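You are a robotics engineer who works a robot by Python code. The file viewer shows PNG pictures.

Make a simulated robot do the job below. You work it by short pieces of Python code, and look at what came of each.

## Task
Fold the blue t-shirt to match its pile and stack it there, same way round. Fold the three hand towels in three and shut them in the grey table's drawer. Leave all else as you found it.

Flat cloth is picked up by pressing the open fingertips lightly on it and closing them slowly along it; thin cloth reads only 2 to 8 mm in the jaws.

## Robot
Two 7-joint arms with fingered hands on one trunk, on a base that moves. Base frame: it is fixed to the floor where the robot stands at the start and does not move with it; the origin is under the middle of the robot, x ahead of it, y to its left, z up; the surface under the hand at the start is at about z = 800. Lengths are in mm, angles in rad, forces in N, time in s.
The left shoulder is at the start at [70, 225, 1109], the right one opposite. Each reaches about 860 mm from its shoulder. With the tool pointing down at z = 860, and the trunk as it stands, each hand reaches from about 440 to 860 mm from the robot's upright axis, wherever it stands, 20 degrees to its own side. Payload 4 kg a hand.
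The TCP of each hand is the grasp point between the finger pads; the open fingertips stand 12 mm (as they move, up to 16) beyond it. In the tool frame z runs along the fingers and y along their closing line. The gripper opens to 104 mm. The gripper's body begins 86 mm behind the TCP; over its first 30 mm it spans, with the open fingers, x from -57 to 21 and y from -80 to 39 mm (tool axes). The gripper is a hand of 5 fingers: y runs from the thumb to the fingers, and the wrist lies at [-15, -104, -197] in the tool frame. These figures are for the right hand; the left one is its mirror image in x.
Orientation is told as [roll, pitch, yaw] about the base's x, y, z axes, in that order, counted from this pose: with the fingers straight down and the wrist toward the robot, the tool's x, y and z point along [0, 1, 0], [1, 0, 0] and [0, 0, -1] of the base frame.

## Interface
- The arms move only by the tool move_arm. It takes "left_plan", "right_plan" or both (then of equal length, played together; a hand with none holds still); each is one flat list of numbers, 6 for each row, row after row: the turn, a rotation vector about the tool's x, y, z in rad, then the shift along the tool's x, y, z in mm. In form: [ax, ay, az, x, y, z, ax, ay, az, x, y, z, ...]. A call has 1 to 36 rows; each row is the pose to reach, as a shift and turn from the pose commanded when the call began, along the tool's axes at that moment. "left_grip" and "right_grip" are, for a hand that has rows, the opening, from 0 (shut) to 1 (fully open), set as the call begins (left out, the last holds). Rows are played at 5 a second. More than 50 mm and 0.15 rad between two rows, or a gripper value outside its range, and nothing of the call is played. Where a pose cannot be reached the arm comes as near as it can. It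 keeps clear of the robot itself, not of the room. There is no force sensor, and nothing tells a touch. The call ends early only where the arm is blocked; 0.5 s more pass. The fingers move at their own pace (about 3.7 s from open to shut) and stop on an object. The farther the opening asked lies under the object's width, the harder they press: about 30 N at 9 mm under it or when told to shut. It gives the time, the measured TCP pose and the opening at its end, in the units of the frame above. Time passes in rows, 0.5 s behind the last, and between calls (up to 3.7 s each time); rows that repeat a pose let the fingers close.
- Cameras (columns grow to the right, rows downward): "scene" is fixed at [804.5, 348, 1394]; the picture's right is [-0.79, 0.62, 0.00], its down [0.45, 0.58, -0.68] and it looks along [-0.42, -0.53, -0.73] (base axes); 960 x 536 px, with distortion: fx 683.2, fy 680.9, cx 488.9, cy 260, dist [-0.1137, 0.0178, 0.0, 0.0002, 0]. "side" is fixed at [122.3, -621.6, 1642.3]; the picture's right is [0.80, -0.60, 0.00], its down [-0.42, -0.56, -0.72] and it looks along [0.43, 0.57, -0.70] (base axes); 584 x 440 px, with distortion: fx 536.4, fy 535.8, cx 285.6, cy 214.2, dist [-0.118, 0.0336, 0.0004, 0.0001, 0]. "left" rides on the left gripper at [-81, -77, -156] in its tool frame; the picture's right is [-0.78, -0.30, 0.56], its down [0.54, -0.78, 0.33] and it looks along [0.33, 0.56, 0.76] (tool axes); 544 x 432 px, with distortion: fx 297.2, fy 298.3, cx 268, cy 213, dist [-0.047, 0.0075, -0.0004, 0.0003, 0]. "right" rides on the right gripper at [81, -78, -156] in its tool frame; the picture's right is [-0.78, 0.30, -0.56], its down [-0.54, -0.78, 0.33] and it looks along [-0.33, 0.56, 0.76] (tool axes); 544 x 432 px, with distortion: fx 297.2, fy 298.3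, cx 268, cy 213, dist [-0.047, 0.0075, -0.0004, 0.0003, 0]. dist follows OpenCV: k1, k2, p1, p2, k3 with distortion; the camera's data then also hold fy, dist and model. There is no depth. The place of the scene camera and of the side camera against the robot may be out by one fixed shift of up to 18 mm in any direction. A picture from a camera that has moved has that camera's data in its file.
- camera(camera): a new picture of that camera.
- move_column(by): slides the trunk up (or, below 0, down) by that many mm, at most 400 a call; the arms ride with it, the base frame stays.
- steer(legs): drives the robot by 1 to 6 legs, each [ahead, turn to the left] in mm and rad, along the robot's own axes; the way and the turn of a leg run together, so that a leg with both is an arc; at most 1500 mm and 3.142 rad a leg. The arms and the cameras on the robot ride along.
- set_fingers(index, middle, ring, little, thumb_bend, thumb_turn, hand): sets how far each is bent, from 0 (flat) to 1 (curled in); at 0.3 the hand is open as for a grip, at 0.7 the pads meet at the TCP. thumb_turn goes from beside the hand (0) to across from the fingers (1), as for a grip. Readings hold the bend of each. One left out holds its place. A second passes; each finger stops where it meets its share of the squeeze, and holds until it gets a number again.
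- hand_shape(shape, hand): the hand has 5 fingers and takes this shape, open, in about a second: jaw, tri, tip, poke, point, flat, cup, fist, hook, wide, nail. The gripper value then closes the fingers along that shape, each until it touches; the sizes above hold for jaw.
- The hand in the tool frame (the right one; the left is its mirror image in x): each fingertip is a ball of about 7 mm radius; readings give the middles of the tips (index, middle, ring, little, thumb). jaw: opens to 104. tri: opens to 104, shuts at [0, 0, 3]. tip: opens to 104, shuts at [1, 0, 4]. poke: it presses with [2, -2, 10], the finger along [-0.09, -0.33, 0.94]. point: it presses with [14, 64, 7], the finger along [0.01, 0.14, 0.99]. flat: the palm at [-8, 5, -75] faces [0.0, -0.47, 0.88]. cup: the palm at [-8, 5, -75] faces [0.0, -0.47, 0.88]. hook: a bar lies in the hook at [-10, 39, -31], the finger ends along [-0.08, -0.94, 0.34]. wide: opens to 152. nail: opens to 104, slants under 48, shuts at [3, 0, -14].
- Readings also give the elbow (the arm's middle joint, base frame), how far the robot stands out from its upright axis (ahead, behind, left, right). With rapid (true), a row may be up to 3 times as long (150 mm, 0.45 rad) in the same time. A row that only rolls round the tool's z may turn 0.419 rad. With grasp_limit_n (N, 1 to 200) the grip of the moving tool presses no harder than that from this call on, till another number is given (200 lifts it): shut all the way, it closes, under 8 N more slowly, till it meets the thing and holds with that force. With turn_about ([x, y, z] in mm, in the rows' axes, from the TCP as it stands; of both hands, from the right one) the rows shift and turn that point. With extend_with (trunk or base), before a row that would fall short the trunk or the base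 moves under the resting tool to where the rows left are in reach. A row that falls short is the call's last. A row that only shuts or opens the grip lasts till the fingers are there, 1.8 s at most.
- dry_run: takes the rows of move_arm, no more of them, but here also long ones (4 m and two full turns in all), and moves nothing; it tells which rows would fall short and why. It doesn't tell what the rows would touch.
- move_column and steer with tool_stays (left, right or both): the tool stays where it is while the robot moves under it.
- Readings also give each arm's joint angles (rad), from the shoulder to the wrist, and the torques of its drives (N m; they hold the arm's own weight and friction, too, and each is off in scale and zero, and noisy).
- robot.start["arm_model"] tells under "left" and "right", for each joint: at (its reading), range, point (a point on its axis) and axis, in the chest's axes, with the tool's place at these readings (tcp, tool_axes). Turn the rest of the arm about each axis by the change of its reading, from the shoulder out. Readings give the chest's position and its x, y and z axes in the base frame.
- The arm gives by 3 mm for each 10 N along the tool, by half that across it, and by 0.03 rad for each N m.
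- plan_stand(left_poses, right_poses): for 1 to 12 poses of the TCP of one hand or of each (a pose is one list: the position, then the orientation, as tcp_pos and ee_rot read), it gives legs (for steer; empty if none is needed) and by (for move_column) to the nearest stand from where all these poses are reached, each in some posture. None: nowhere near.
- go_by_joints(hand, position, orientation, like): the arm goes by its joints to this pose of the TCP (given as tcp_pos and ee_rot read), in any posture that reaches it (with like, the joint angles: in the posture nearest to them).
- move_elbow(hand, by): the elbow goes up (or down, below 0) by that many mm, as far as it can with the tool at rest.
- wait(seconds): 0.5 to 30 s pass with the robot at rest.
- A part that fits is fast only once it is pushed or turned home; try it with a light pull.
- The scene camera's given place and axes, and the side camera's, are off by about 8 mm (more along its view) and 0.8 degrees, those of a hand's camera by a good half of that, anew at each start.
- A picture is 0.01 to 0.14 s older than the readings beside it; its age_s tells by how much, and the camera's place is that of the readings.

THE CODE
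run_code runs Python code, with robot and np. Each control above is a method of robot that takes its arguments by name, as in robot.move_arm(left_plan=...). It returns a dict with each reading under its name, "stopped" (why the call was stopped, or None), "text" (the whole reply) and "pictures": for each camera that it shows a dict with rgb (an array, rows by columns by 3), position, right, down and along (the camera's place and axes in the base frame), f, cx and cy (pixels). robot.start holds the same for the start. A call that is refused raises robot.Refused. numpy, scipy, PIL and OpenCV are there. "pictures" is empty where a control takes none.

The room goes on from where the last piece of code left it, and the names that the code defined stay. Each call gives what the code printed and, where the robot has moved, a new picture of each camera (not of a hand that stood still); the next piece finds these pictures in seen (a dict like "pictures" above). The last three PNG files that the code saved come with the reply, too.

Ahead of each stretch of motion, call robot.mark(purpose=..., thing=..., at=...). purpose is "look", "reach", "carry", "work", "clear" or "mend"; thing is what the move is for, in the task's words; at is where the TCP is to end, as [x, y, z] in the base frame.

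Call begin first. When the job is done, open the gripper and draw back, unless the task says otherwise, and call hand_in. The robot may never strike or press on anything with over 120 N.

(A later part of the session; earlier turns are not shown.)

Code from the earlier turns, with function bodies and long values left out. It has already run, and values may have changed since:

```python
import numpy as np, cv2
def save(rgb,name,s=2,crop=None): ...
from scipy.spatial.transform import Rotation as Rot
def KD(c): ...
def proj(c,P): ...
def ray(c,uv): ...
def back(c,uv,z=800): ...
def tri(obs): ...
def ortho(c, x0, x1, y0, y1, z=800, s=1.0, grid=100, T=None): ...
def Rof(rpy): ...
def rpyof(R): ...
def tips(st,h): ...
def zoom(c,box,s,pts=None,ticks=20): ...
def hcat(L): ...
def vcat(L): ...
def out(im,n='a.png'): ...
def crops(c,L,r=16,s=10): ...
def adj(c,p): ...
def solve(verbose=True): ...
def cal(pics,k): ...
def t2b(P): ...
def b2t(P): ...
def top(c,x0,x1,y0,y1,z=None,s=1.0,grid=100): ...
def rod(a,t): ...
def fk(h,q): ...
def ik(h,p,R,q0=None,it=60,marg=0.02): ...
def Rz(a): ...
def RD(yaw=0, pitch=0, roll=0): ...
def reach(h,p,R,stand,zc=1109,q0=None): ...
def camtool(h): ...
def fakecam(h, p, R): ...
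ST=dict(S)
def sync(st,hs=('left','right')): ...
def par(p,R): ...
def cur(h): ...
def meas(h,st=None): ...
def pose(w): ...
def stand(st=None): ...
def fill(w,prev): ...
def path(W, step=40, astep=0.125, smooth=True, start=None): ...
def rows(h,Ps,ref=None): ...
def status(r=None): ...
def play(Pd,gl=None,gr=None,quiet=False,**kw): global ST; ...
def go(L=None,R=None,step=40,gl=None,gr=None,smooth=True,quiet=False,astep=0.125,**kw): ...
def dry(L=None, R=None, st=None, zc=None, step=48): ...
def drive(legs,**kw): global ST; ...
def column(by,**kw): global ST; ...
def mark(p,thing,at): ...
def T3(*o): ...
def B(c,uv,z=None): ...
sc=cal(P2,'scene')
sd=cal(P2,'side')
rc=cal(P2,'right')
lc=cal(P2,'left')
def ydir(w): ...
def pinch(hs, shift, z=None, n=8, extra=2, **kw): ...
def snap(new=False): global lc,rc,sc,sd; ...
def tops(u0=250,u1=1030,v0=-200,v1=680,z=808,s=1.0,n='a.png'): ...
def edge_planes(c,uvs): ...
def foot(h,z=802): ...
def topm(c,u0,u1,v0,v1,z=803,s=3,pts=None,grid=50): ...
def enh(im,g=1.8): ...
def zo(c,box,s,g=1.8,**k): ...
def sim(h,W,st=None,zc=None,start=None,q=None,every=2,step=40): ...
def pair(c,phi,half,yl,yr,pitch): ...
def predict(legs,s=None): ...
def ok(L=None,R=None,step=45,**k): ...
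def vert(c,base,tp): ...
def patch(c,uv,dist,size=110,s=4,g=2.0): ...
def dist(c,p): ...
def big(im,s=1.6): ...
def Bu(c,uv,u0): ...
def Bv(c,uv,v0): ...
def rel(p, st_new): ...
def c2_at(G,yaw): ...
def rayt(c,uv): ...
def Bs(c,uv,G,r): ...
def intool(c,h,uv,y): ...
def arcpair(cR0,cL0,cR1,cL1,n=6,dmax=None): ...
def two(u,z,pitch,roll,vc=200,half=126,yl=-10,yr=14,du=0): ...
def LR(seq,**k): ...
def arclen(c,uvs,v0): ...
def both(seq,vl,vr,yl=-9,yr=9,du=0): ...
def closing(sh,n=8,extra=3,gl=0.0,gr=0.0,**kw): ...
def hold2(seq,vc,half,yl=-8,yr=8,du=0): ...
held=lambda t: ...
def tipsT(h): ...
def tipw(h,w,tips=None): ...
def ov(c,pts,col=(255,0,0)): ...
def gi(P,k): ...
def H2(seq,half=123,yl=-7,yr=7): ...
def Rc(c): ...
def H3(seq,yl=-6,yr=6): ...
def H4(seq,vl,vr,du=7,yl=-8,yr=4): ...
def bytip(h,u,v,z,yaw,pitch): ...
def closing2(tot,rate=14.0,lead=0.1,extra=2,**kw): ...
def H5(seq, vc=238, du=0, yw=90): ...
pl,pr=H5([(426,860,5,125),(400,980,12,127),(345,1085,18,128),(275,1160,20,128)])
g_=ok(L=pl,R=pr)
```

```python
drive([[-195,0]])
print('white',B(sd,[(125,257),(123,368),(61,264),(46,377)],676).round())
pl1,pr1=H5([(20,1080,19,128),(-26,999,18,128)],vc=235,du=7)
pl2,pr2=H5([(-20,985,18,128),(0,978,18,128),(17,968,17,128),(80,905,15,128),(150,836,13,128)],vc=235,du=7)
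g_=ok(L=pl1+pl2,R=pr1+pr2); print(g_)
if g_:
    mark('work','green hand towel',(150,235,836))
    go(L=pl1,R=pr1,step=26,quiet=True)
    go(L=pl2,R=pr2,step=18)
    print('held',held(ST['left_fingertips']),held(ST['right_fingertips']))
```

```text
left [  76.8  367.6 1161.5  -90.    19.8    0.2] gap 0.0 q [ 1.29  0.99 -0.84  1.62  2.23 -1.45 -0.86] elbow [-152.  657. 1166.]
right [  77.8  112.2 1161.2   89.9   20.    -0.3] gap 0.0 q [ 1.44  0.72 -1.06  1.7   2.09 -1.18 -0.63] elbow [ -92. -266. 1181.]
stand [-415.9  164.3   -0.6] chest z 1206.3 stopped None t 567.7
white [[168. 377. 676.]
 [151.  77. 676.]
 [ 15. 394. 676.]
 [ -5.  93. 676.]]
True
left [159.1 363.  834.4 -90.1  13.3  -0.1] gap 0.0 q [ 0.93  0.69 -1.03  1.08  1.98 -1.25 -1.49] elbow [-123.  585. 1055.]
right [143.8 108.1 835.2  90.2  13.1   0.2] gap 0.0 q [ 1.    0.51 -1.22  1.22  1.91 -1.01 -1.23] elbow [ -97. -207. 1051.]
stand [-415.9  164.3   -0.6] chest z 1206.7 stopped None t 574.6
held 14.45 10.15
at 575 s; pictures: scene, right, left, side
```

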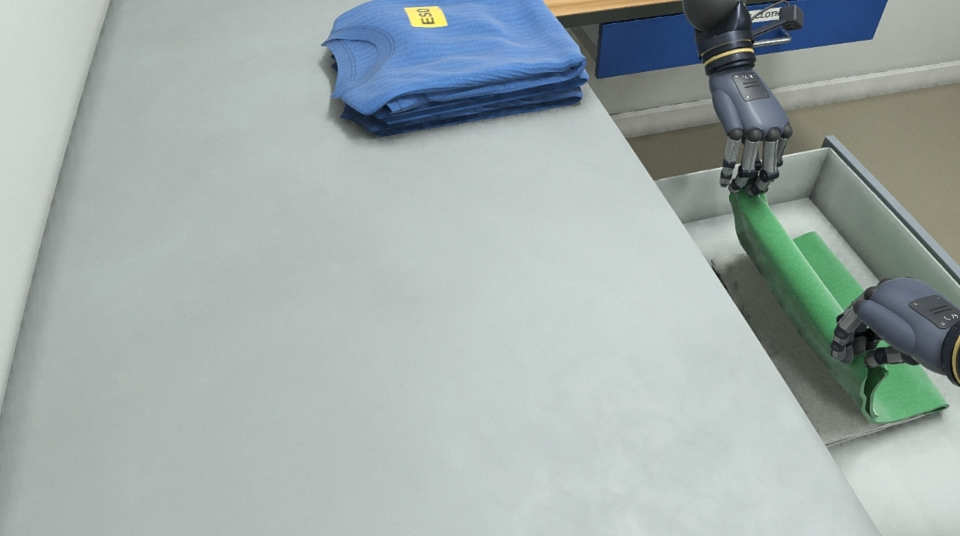

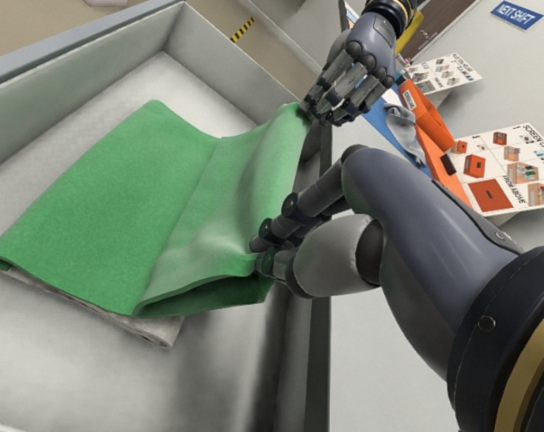

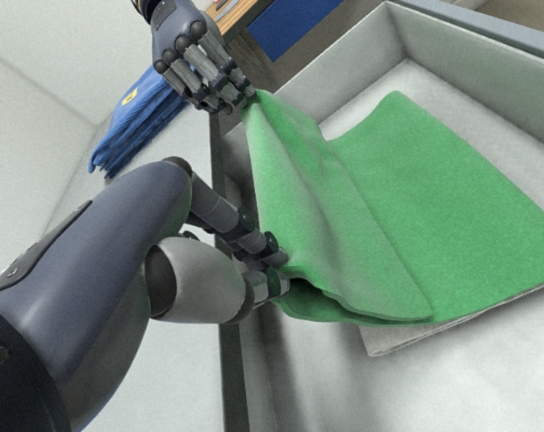

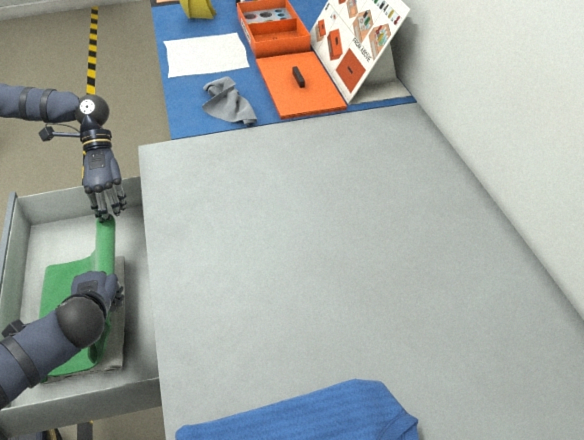

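```python
snap()
print('hemL',T3((sc,(947,404)),(sd,(46,267)),(rc,(155,100))),'hemR',T3((sc,(812,233)),(lc,(396,92))))
print('flapL',T3((lc,(432,318)),(rc,(220,139))),'flapR',T3((rc,(137,313)),(lc,(326,141))))
out(zo(lc,(270,230,544,380),3.8,1.6),'a.png'); out(zo(rc,(0,220,290,370),3.6,1.6),'b.png'); out(zo(sc,(780,300,960,460),6,1.5),'c.png')
```

```text
[-13.4 384.8 684.8] [1.  3.8 4.4]
[-19.3  79.5 678.1] [0.2 0.2]
hemL [-13.43 384.82 684.82] hemR [-19.29  79.49 678.14]
[ 98.8 383.3 697.5] [0.3 0.3]
[103.4  95.1 693.6] [3.2 3.2]
flapL [ 98.81 383.29 697.53] flapR [103.43  95.06 693.64]
at 575 s; pictures: a.png, b.png, c.png
```

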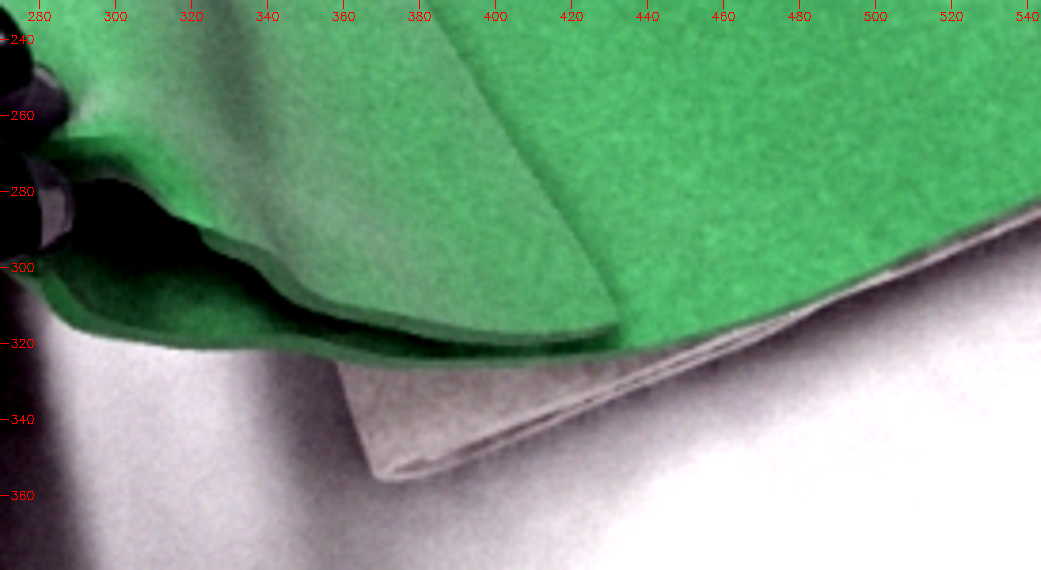

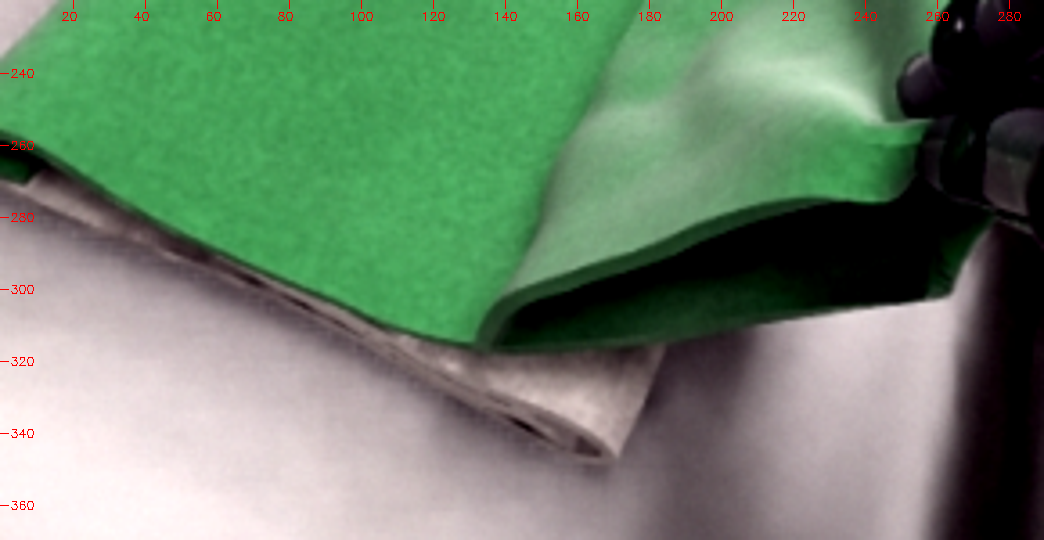

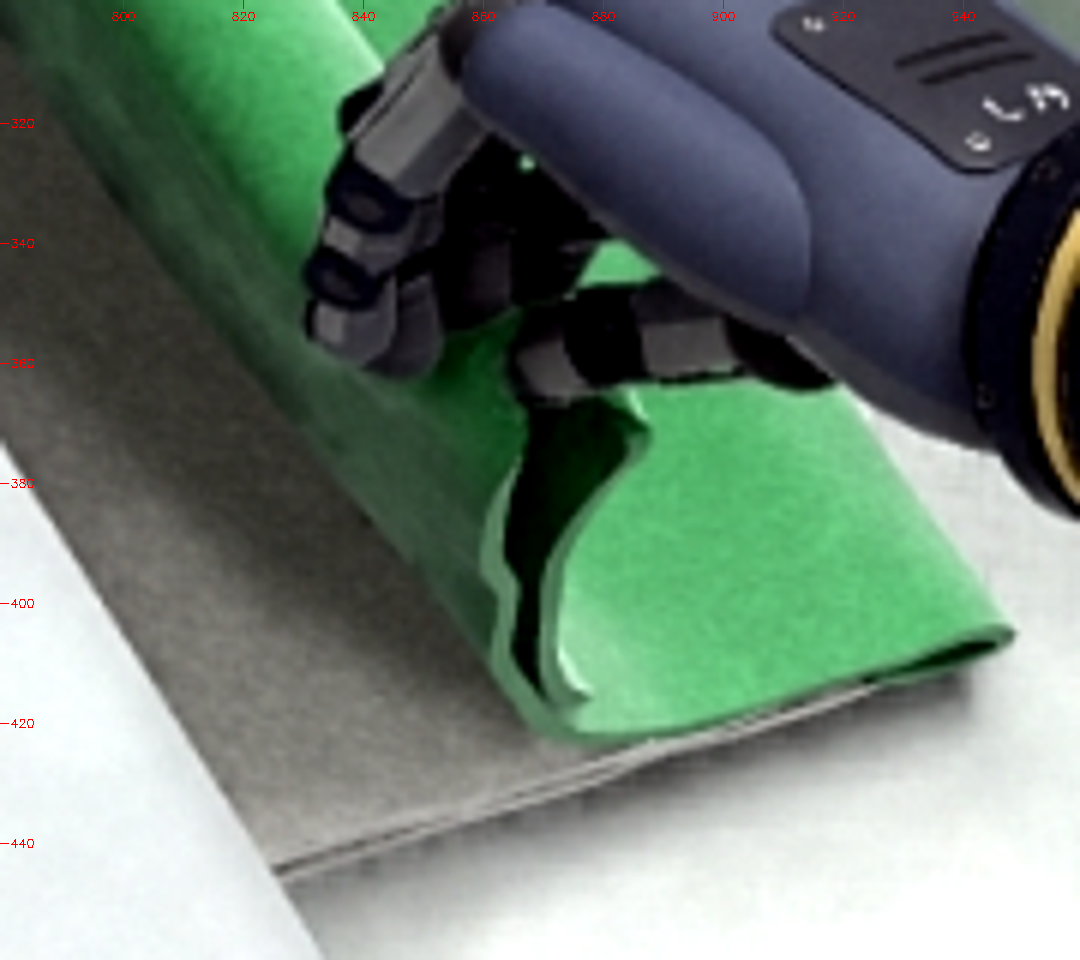

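```python
pl,pr=H5([(138,880,15,128),(122,920,16,128)],vc=235,du=7)
if ok(L=pl,R=pr):
    mark('mend','green hand towel',(122,235,920))
    go(L=pl,R=pr,step=16)
    snap(new=True)
    out(zo(sc,(780,300,960,460),6,1.5),'c.png')
```

```text
left [130.5 363.5 919.  -90.   16.   -0.1] gap 0.0 q [ 0.96  0.85 -0.99  1.37  2.05 -1.26 -1.3 ] elbow [-146.  625. 1084.]
right [116.  107.4 919.9  89.8  15.9  -0. ] gap 0.0 q [ 1.07  0.65 -1.19  1.5   1.92 -1.01 -1.03] elbow [-107. -247. 1081.]
stand [-415.9  164.3   -0.6] chest z 1206.3 stopped None t 576.3
at 577 s; pictures: scene, right, left, side, c.png
```

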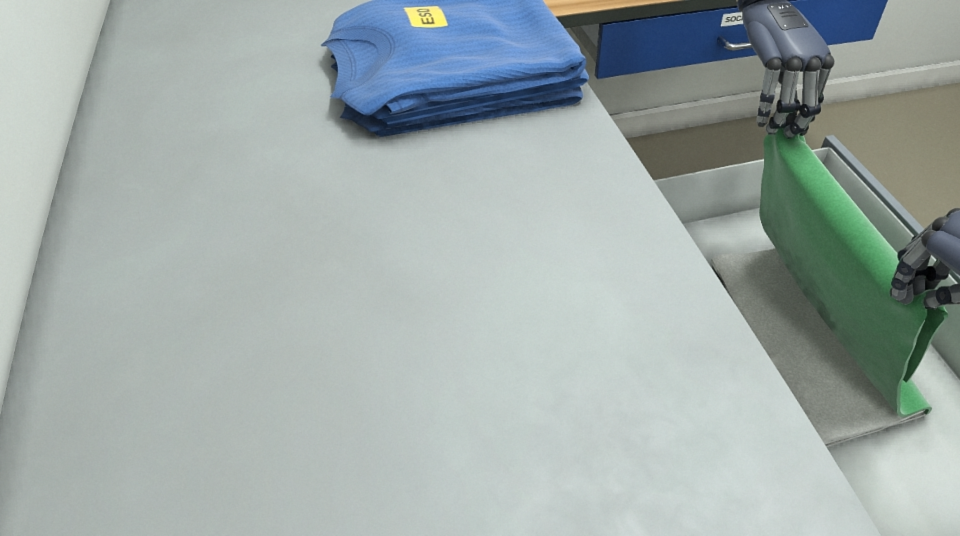

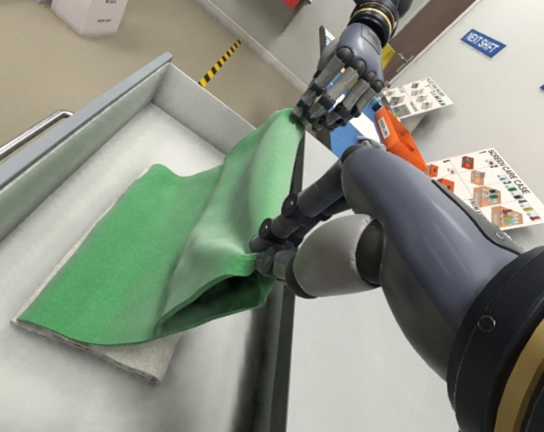

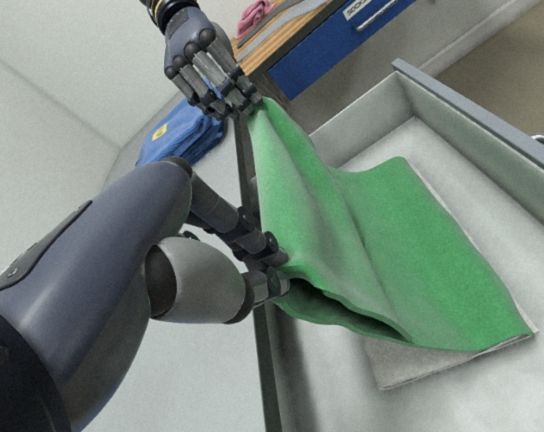

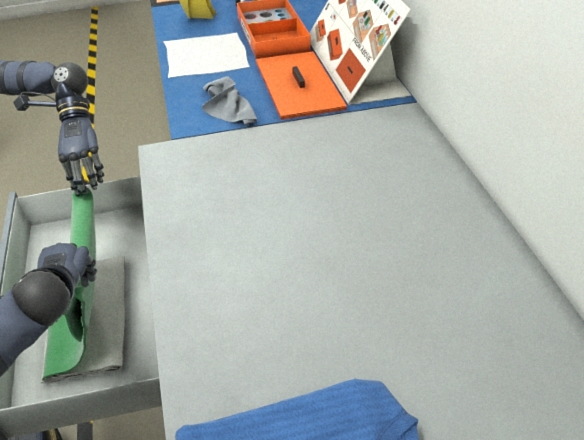

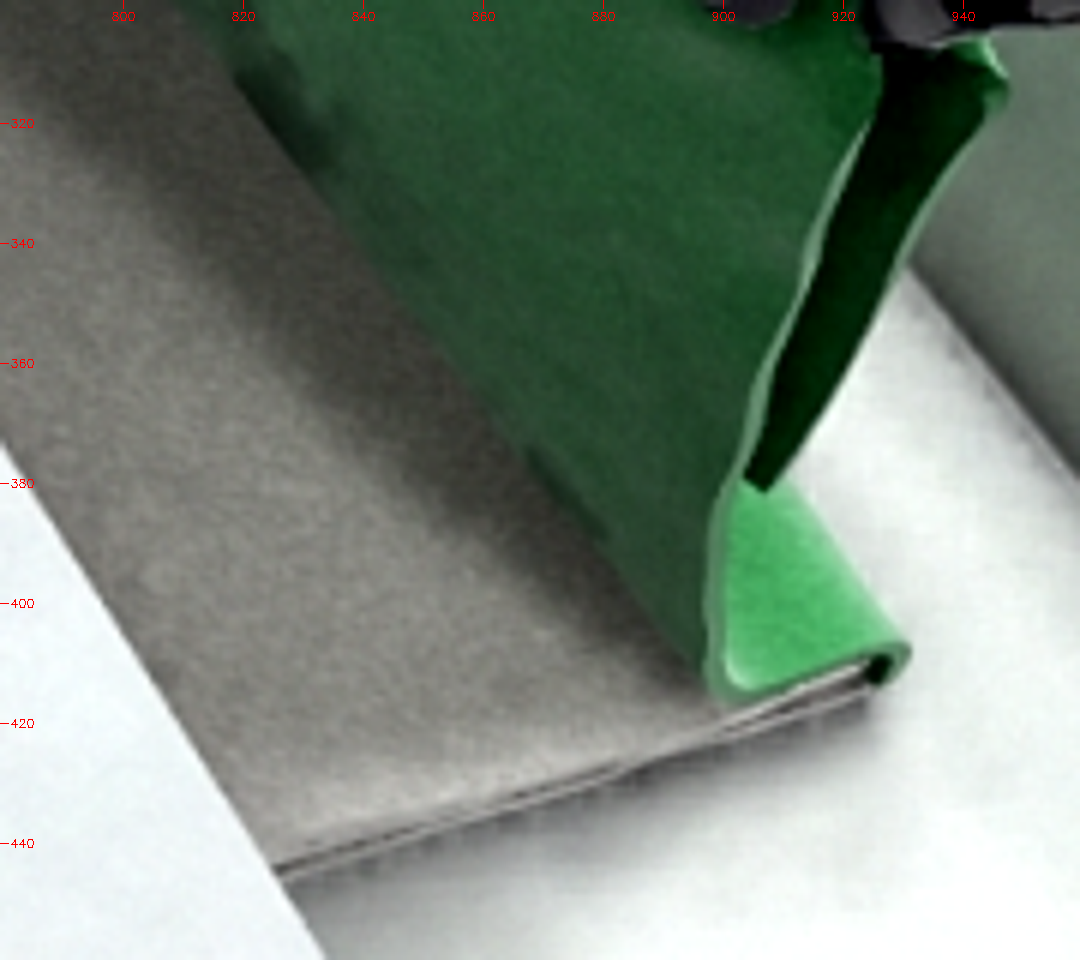

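```python
pl,pr=H5([(140,932,16,128)],vc=235,du=7)
if ok(L=pl,R=pr):
    go(L=pl,R=pr,step=8)
    snap(new=True)
    out(zo(sc,(780,300,960,460),6,1.5),'c.png'); out(hcat([zo(rc,(0,140,200,400),3,1.6),zo(lc,(344,130,544,390),3,1.6)]),'b.png')
```

```text
left [149.3 363.2 930.9 -90.   16.   -0.2] gap 0.0 q [ 1.01  0.8  -0.99  1.28  2.05 -1.3  -1.31] elbow [-131.  613. 1088.]
right [134.7 107.3 931.   89.8  16.    0.2] gap 0.0 q [ 1.11  0.62 -1.2   1.42  1.96 -1.04 -1.06] elbow [ -96. -238. 1089.]
stand [-415.9  164.3   -0.6] chest z 1206.5 stopped None t 578.2
at 579 s; pictures: scene, right, left, side, c.png, b.png
```

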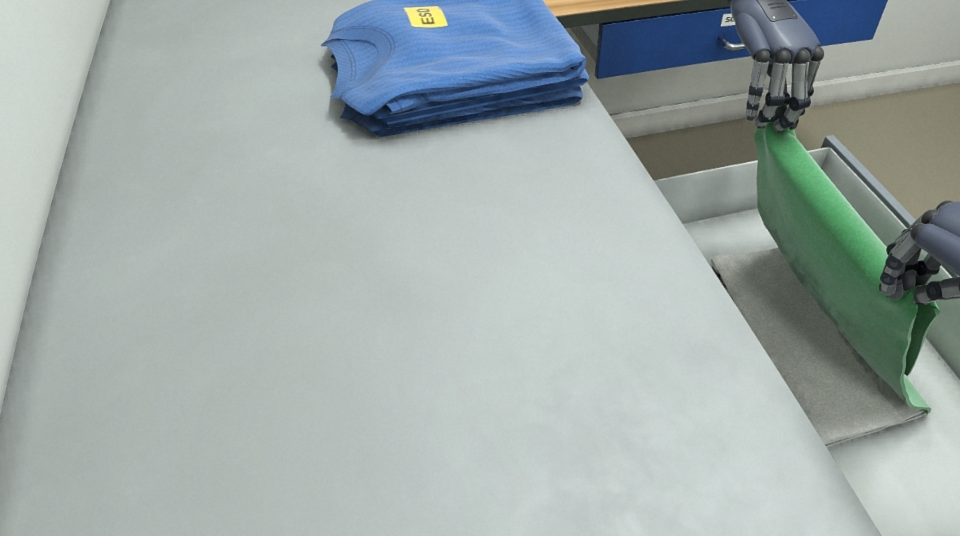

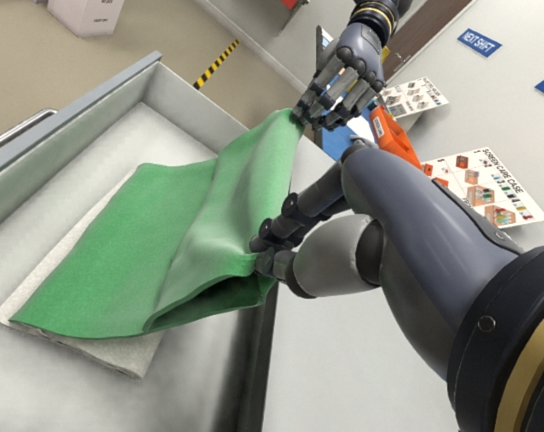

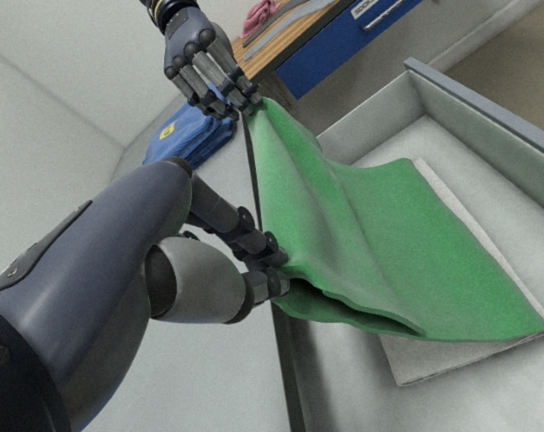

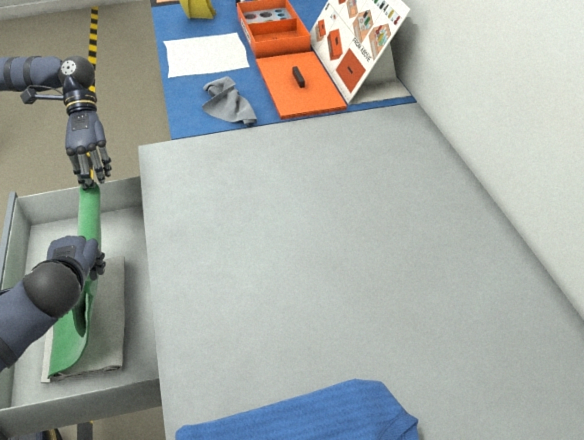

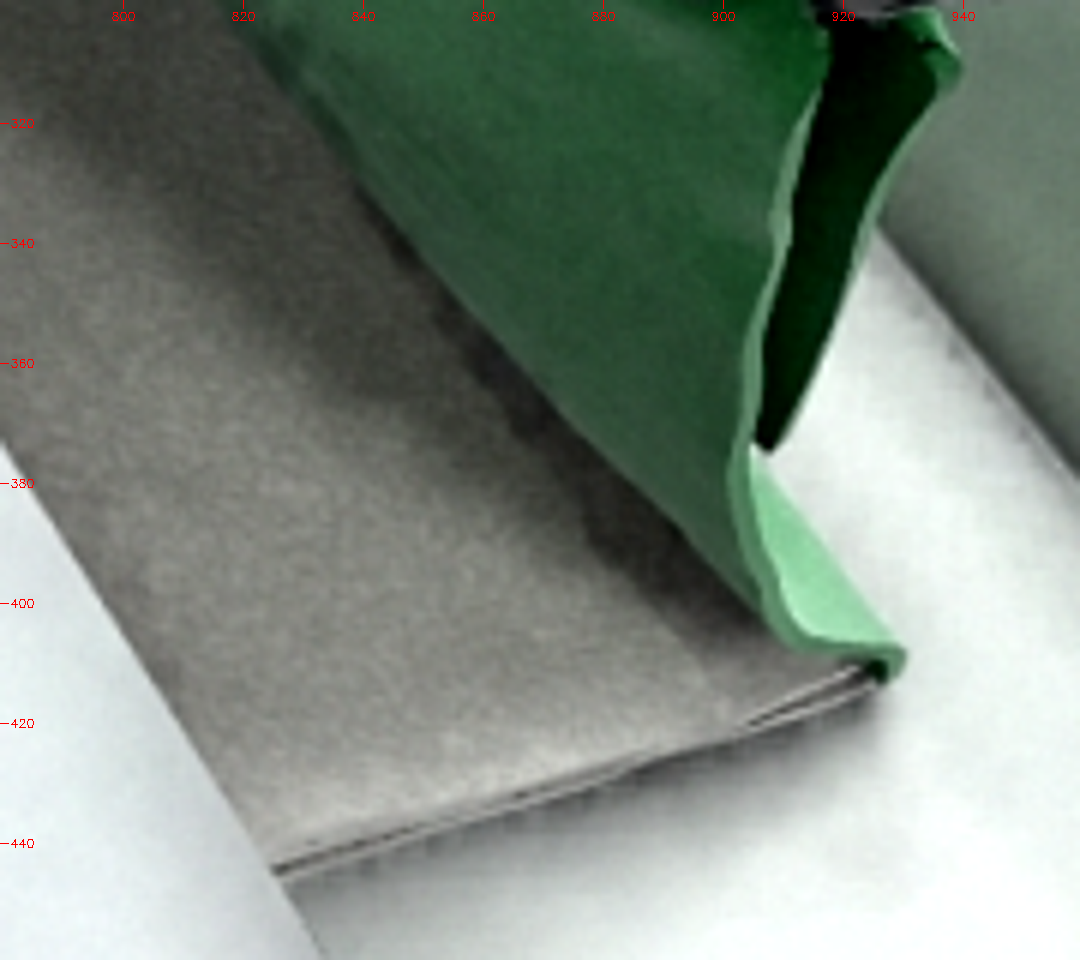

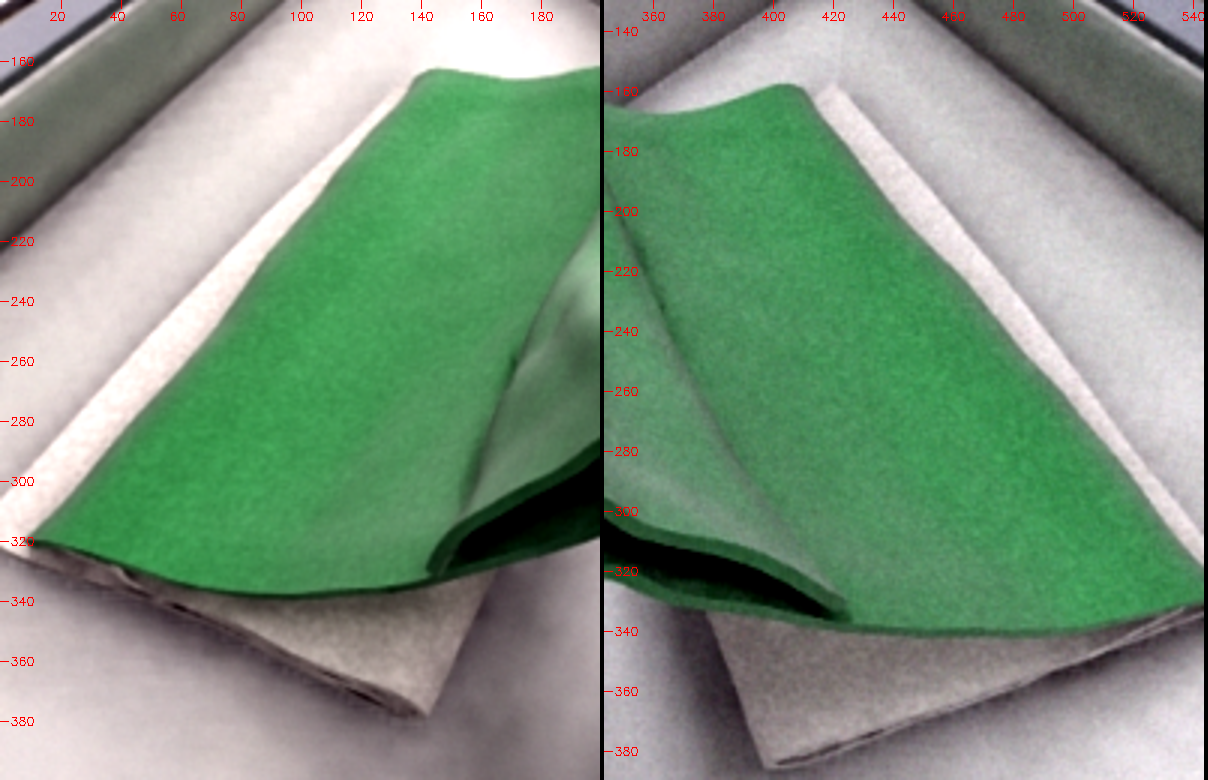

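```python
pl,pr=H5([(146,885,15,128),(153,838,13,128)],vc=235,du=7)
if ok(L=pl,R=pr):
    mark('work','green hand towel',(153,235,838))
    go(L=pl,R=pr,step=18)
    snap(new=True)
    out(zo(sc,(780,300,960,460),6,1.5),'c.png'); out(zo(lc,(270,230,544,380),3.8,1.6),'a.png'); out(zo(rc,(0,220,290,370),3.6,1.6),'b.png')
```

```text
left [162.1 362.8 836.3 -90.1  13.3  -0.2] gap 0.0 q [ 0.95  0.68 -1.05  1.06  2.   -1.25 -1.49] elbow [-120.  583. 1058.]
right [146.8 107.6 837.   89.8  13.1   0. ] gap 0.0 q [ 1.01  0.52 -1.24  1.22  1.92 -1.   -1.23] elbow [ -95. -208. 1055.]
stand [-415.9  164.3   -0.6] chest z 1206.4 stopped None t 580.4
at 582 s; pictures: scene, right, left, side, c.png, a.png, b.png
```

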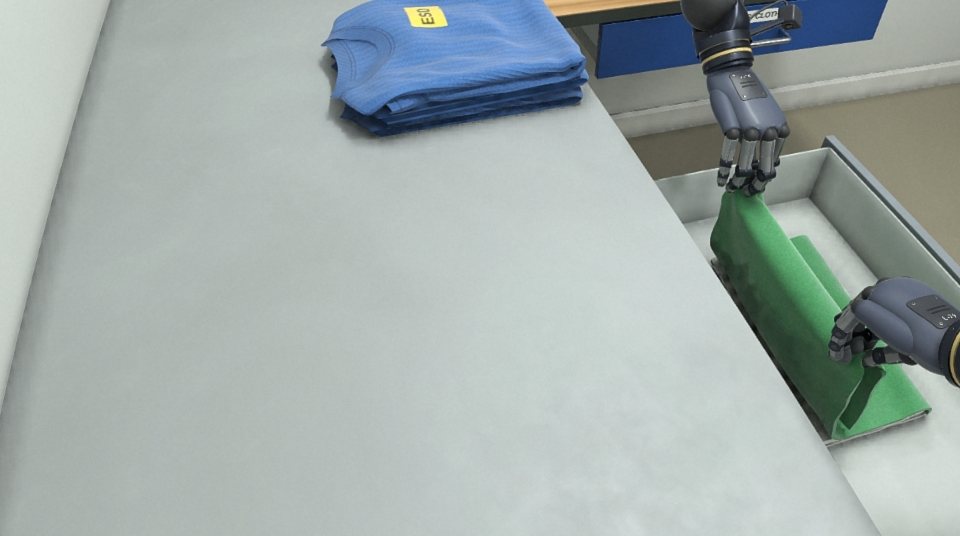

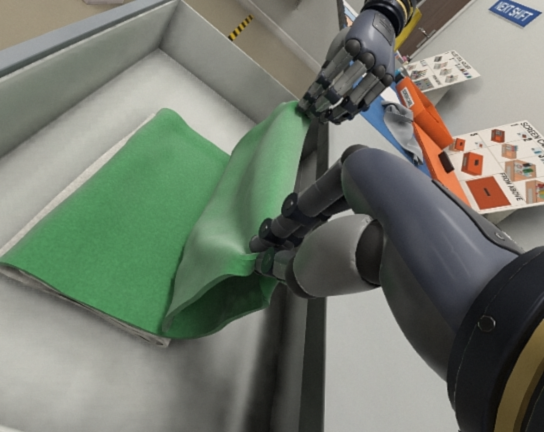

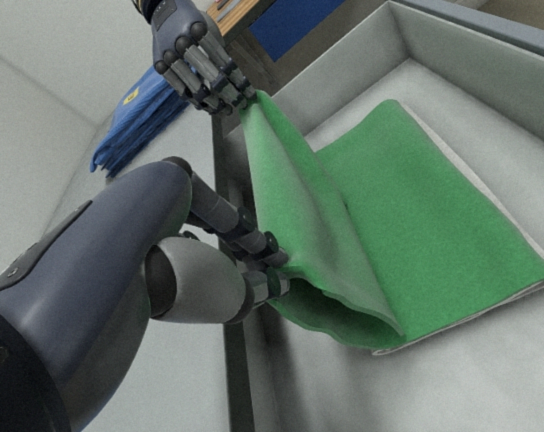

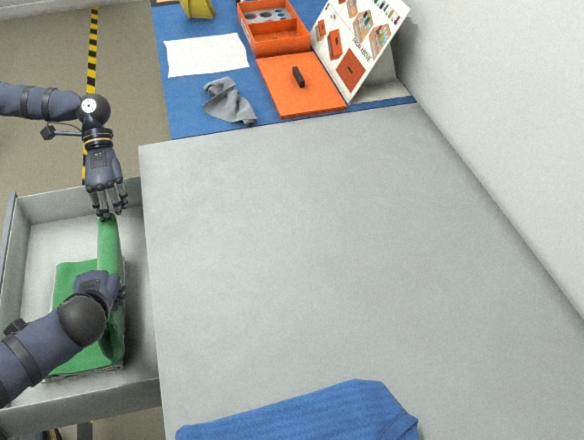

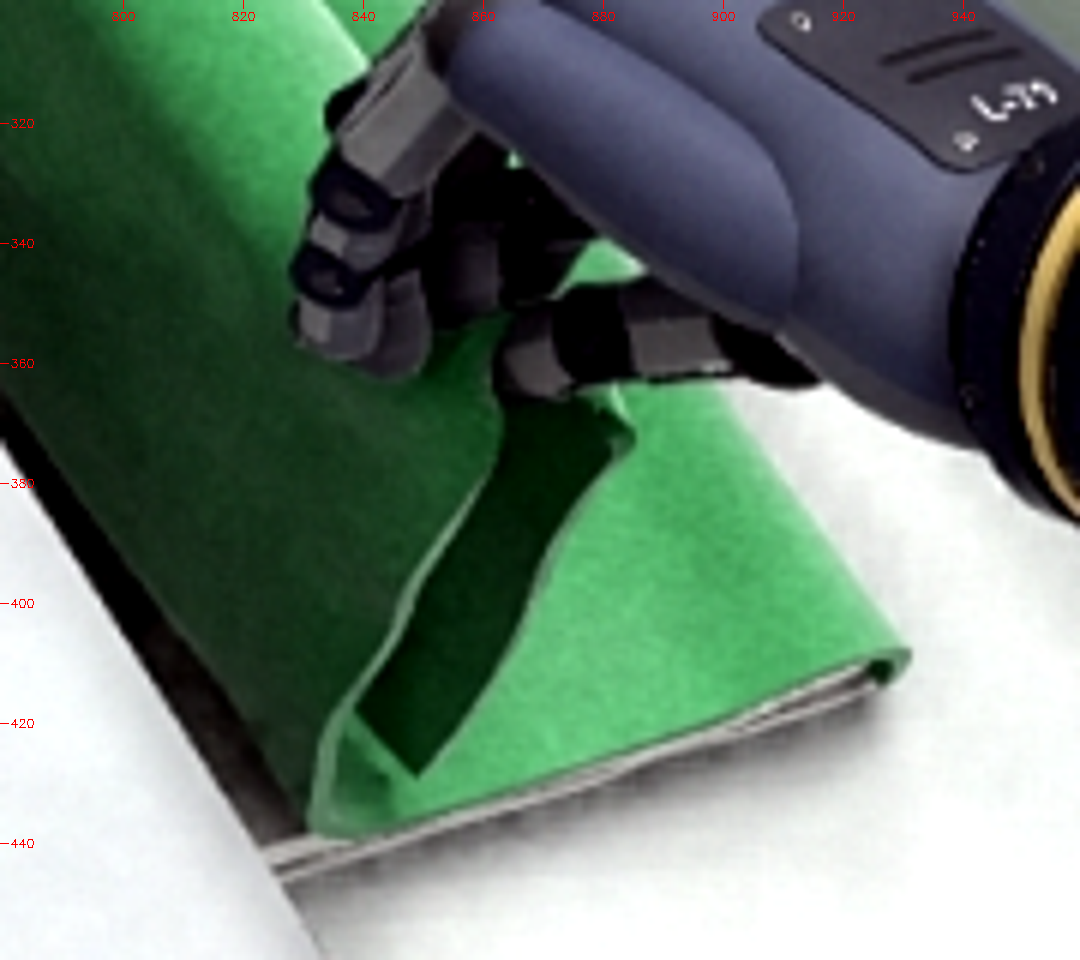

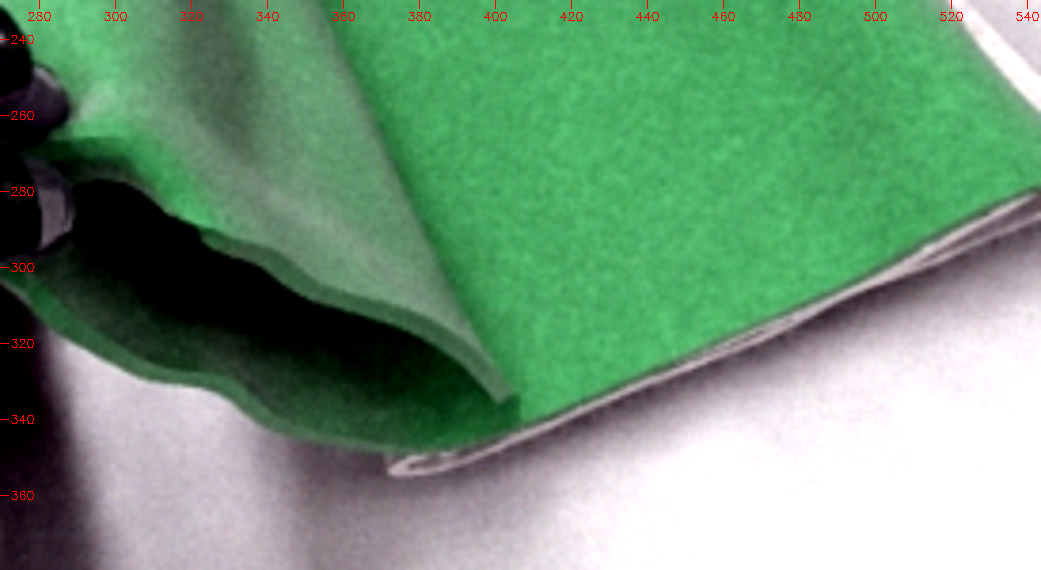

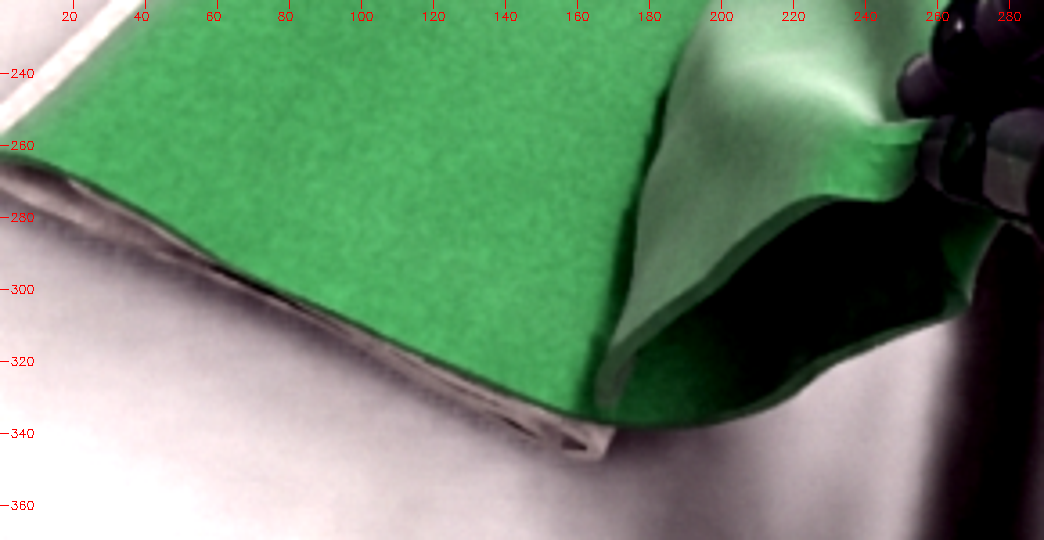

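```python
out(hcat([zo(sc,(800,120,900,200),6,1.3),zo(lc,(360,0,544,90),4,1.3)]),'a.png')
print('flapL',T3((lc,(404,336)),(sc,(849,428))))
print('panel top (scene+side)',T3((sc,(957,272)),(sd,(12,240))) if False else '')
print(Bu(sc,(900,213),-72),Bu(sc,(905,211),-90),Bu(lc,(480,27),-72),Bu(lc,(480,17),-90),Bu(rc,(60,63),-72),Bu(rc,(60,48),-90))
def rolled(h,u,v,z,pitch,rho,yw=90):
    R0=RD(-yw if h=='left' else yw,pitch,0); Rr=Rot.from_rotvec([0,-np.radians(rho),0]).as_matrix()@R0
    return Rr
print(rolled('left',0,0,0,0,45).round(2)); print(RD(-90,0,45).round(2)); print(RD(90,0,-45).round(2))
```

```text
[129.9 382.2 693.9] [3. 3.]
flapL [129.86 382.21 693.86]
panel top (scene+side) 
[-72.   155.29 775.73] [-90.   148.12 768.35] [-72.   205.41 776.58] [-90.   176.85 765.58] [-72.   256.64 746.96] [-90.   285.52 739.62]
[[ 0.71  0.    0.71]
 [ 0.   -1.    0.  ]
 [ 0.71  0.   -0.71]]
[[ 0.71  0.    0.71]
 [ 0.   -1.    0.  ]
 [ 0.71  0.   -0.71]]
[[-0.71  0.    0.71]
 [ 0.    1.   -0.  ]
 [-0.71  0.   -0.71]]
at 582 s; pictures: a.png
```

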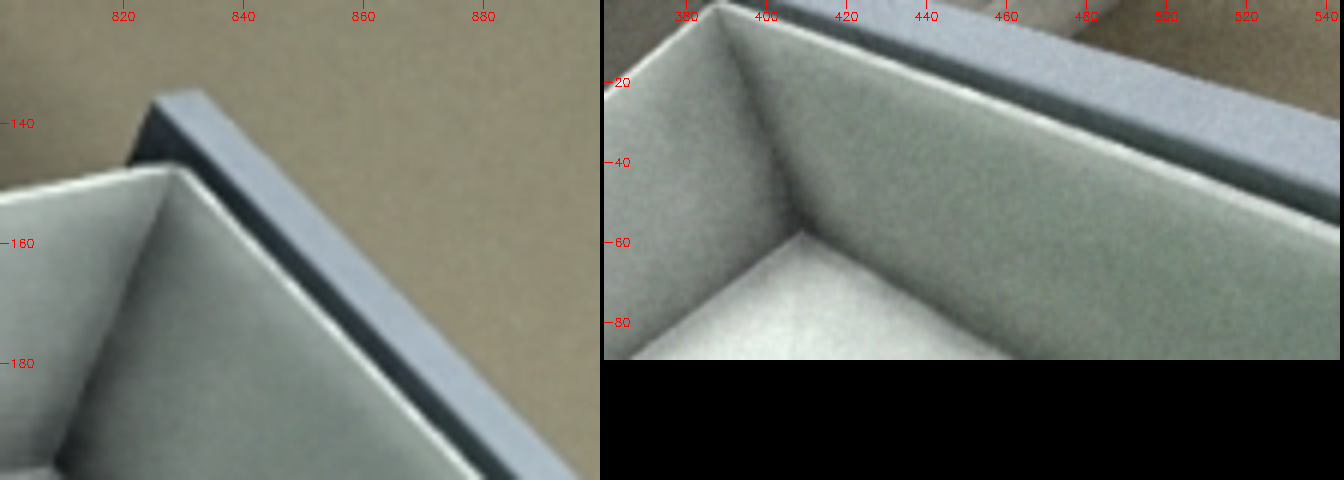

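```python
c_=T3((sc,(828,147)),(lc,(390,1))); 
print(Bu(sc,(825,136),c_[0]-3),Bu(sc,(833,135),c_[0]-21), Bu(sc,(940,253),c_[0]-3))
print(Bu(lc,(544,48),c_[0]-3),Bu(lc,(544,30),c_[0]-21))
print(Bu(sd,(18,194),c_[0]-3),Bu(sd,(11,193),c_[0]-21))
def handpts(h):
    s=1 if h=='right' else -1; P=[]
    for z in np.linspace(-129,0,14):
        for y in np.linspace(-68,40,8): P.append((s*24,y,z))
    for a in np.linspace(0,2*np.pi,24):
        for t in np.linspace(0,1,5):
            c=np.array([-15*s,-62,-128])*(1-t)+np.array([-15*s,-104,-197])*t
            P.append(c+44*(np.cos(a)*np.array([1,0,0])+np.sin(a)*np.array([0,0.85,-0.52])))
    cam=np.array([81*s,-78,-156.]); rs=np.random.RandomState(0).randn(150,3); rs/=np.linalg.norm(rs,axis=1)[:,None]
    P+=list(cam+np.array([0.33*s,-0.56,-0.76])*14+rs*32)
    for t in np.linspace(0,1,8): P+=list(cam*t+(1-t)*np.array([20*s,-85,-175])+rs[:20]*10)
    return np.array(P,float)
def clr(h,w,ztop,u0=-92,u1=-69):
    Q=np.array(w[:3])+handpts(h)@RD(*w[3:6]).T
    du=np.maximum(np.maximum(u0-Q[:,0],Q[:,0]-u1),0); dz=np.maximum(Q[:,2]-ztop,0); return np.hypot(du,dz).min()
for ztop in (767,785):
  for (u,z,r) in [(90,778,30),(50,748,38),(30,730,30),(30,730,36),(30,730,42),(30,730,48),(34,740,44)]:
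    print(ztop,u,z,r,round(clr('left',(u+5,363,z,-90,4,r),ztop)),round(clr('right',(u-5,107,z,90,4,-r),ztop)))
```

```text
[-86.  -18.7 750.3] [0.3 0.3]
[-89.01 -35.39 758.52] [-107.01  -38.04  755.09] [-89.01 224.44 764.05]
[-89.01 253.59 756.68] [-107.01  231.1   752.62]
[-89.01 612.47 734.07] [-107.01  618.76  736.43]
767 90 778 30 78 75
767 50 748 38 27 32
767 30 730 30 34 37
767 30 730 36 27 27
767 30 730 42 22 18
767 30 730 48 15 8
767 34 740 44 22 24
785 90 778 30 60 57
785 50 748 38 11 17
785 30 730 30 20 26
785 30 730 36 16 17
785 30 730 42 12 6
785 30 730 48 0 0
785 34 740 44 15 13
at 582 s; pictures: none, as the robot has not moved
```

```python
seq=[(157,825,12,128,6),(135,808,10,128,16),(95,780,8,128,28),(56,750,6,128,38),(31,730,4,128,46)]
pl,pr=H5(seq,vc=235,du=7)
Pq=path({'left':pl,'right':pr},14,0.1,True)
print(min(clr(h,w,767) for h in Pq for w in Pq[h]),min(clr(h,w,759,-109,-85) for h in Pq for w in Pq[h]))
g_=ok(L=pl,R=pr); print(g_)
if g_:
    mark('work','green hand towel',(31,235,730))
    play(Pq)
    snap(new=True)
    out(zo(sc,(780,300,960,460),6,1.5),'c.png'); out(zo(lc,(200,150,544,400),3,1.6),'a.png'); out(zo(rc,(0,150,344,400),3,1.6),'b.png')
```

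```text
10.976325259372683 6.016652868901796
True
left [ 38.8 362.4 730.3 -90.1   4.2  45.7] gap 0.0 q [ 0.22  1.01 -1.01  1.8   1.3  -0.08 -1.52] elbow [-289.  661. 1023.]
right [ 23.6 108.3 730.7  90.2   4.4 -45.8] gap 0.0 q [ 0.23  0.68 -1.05  1.85  0.2  -0.36 -0.59] elbow [-281. -253.  947.]
stand [-415.8  164.4   -0.6] chest z 1205.8 stopped None t 585.2
at 585 s; pictures: scene, right, left, side, c.png, a.png, b.png
```

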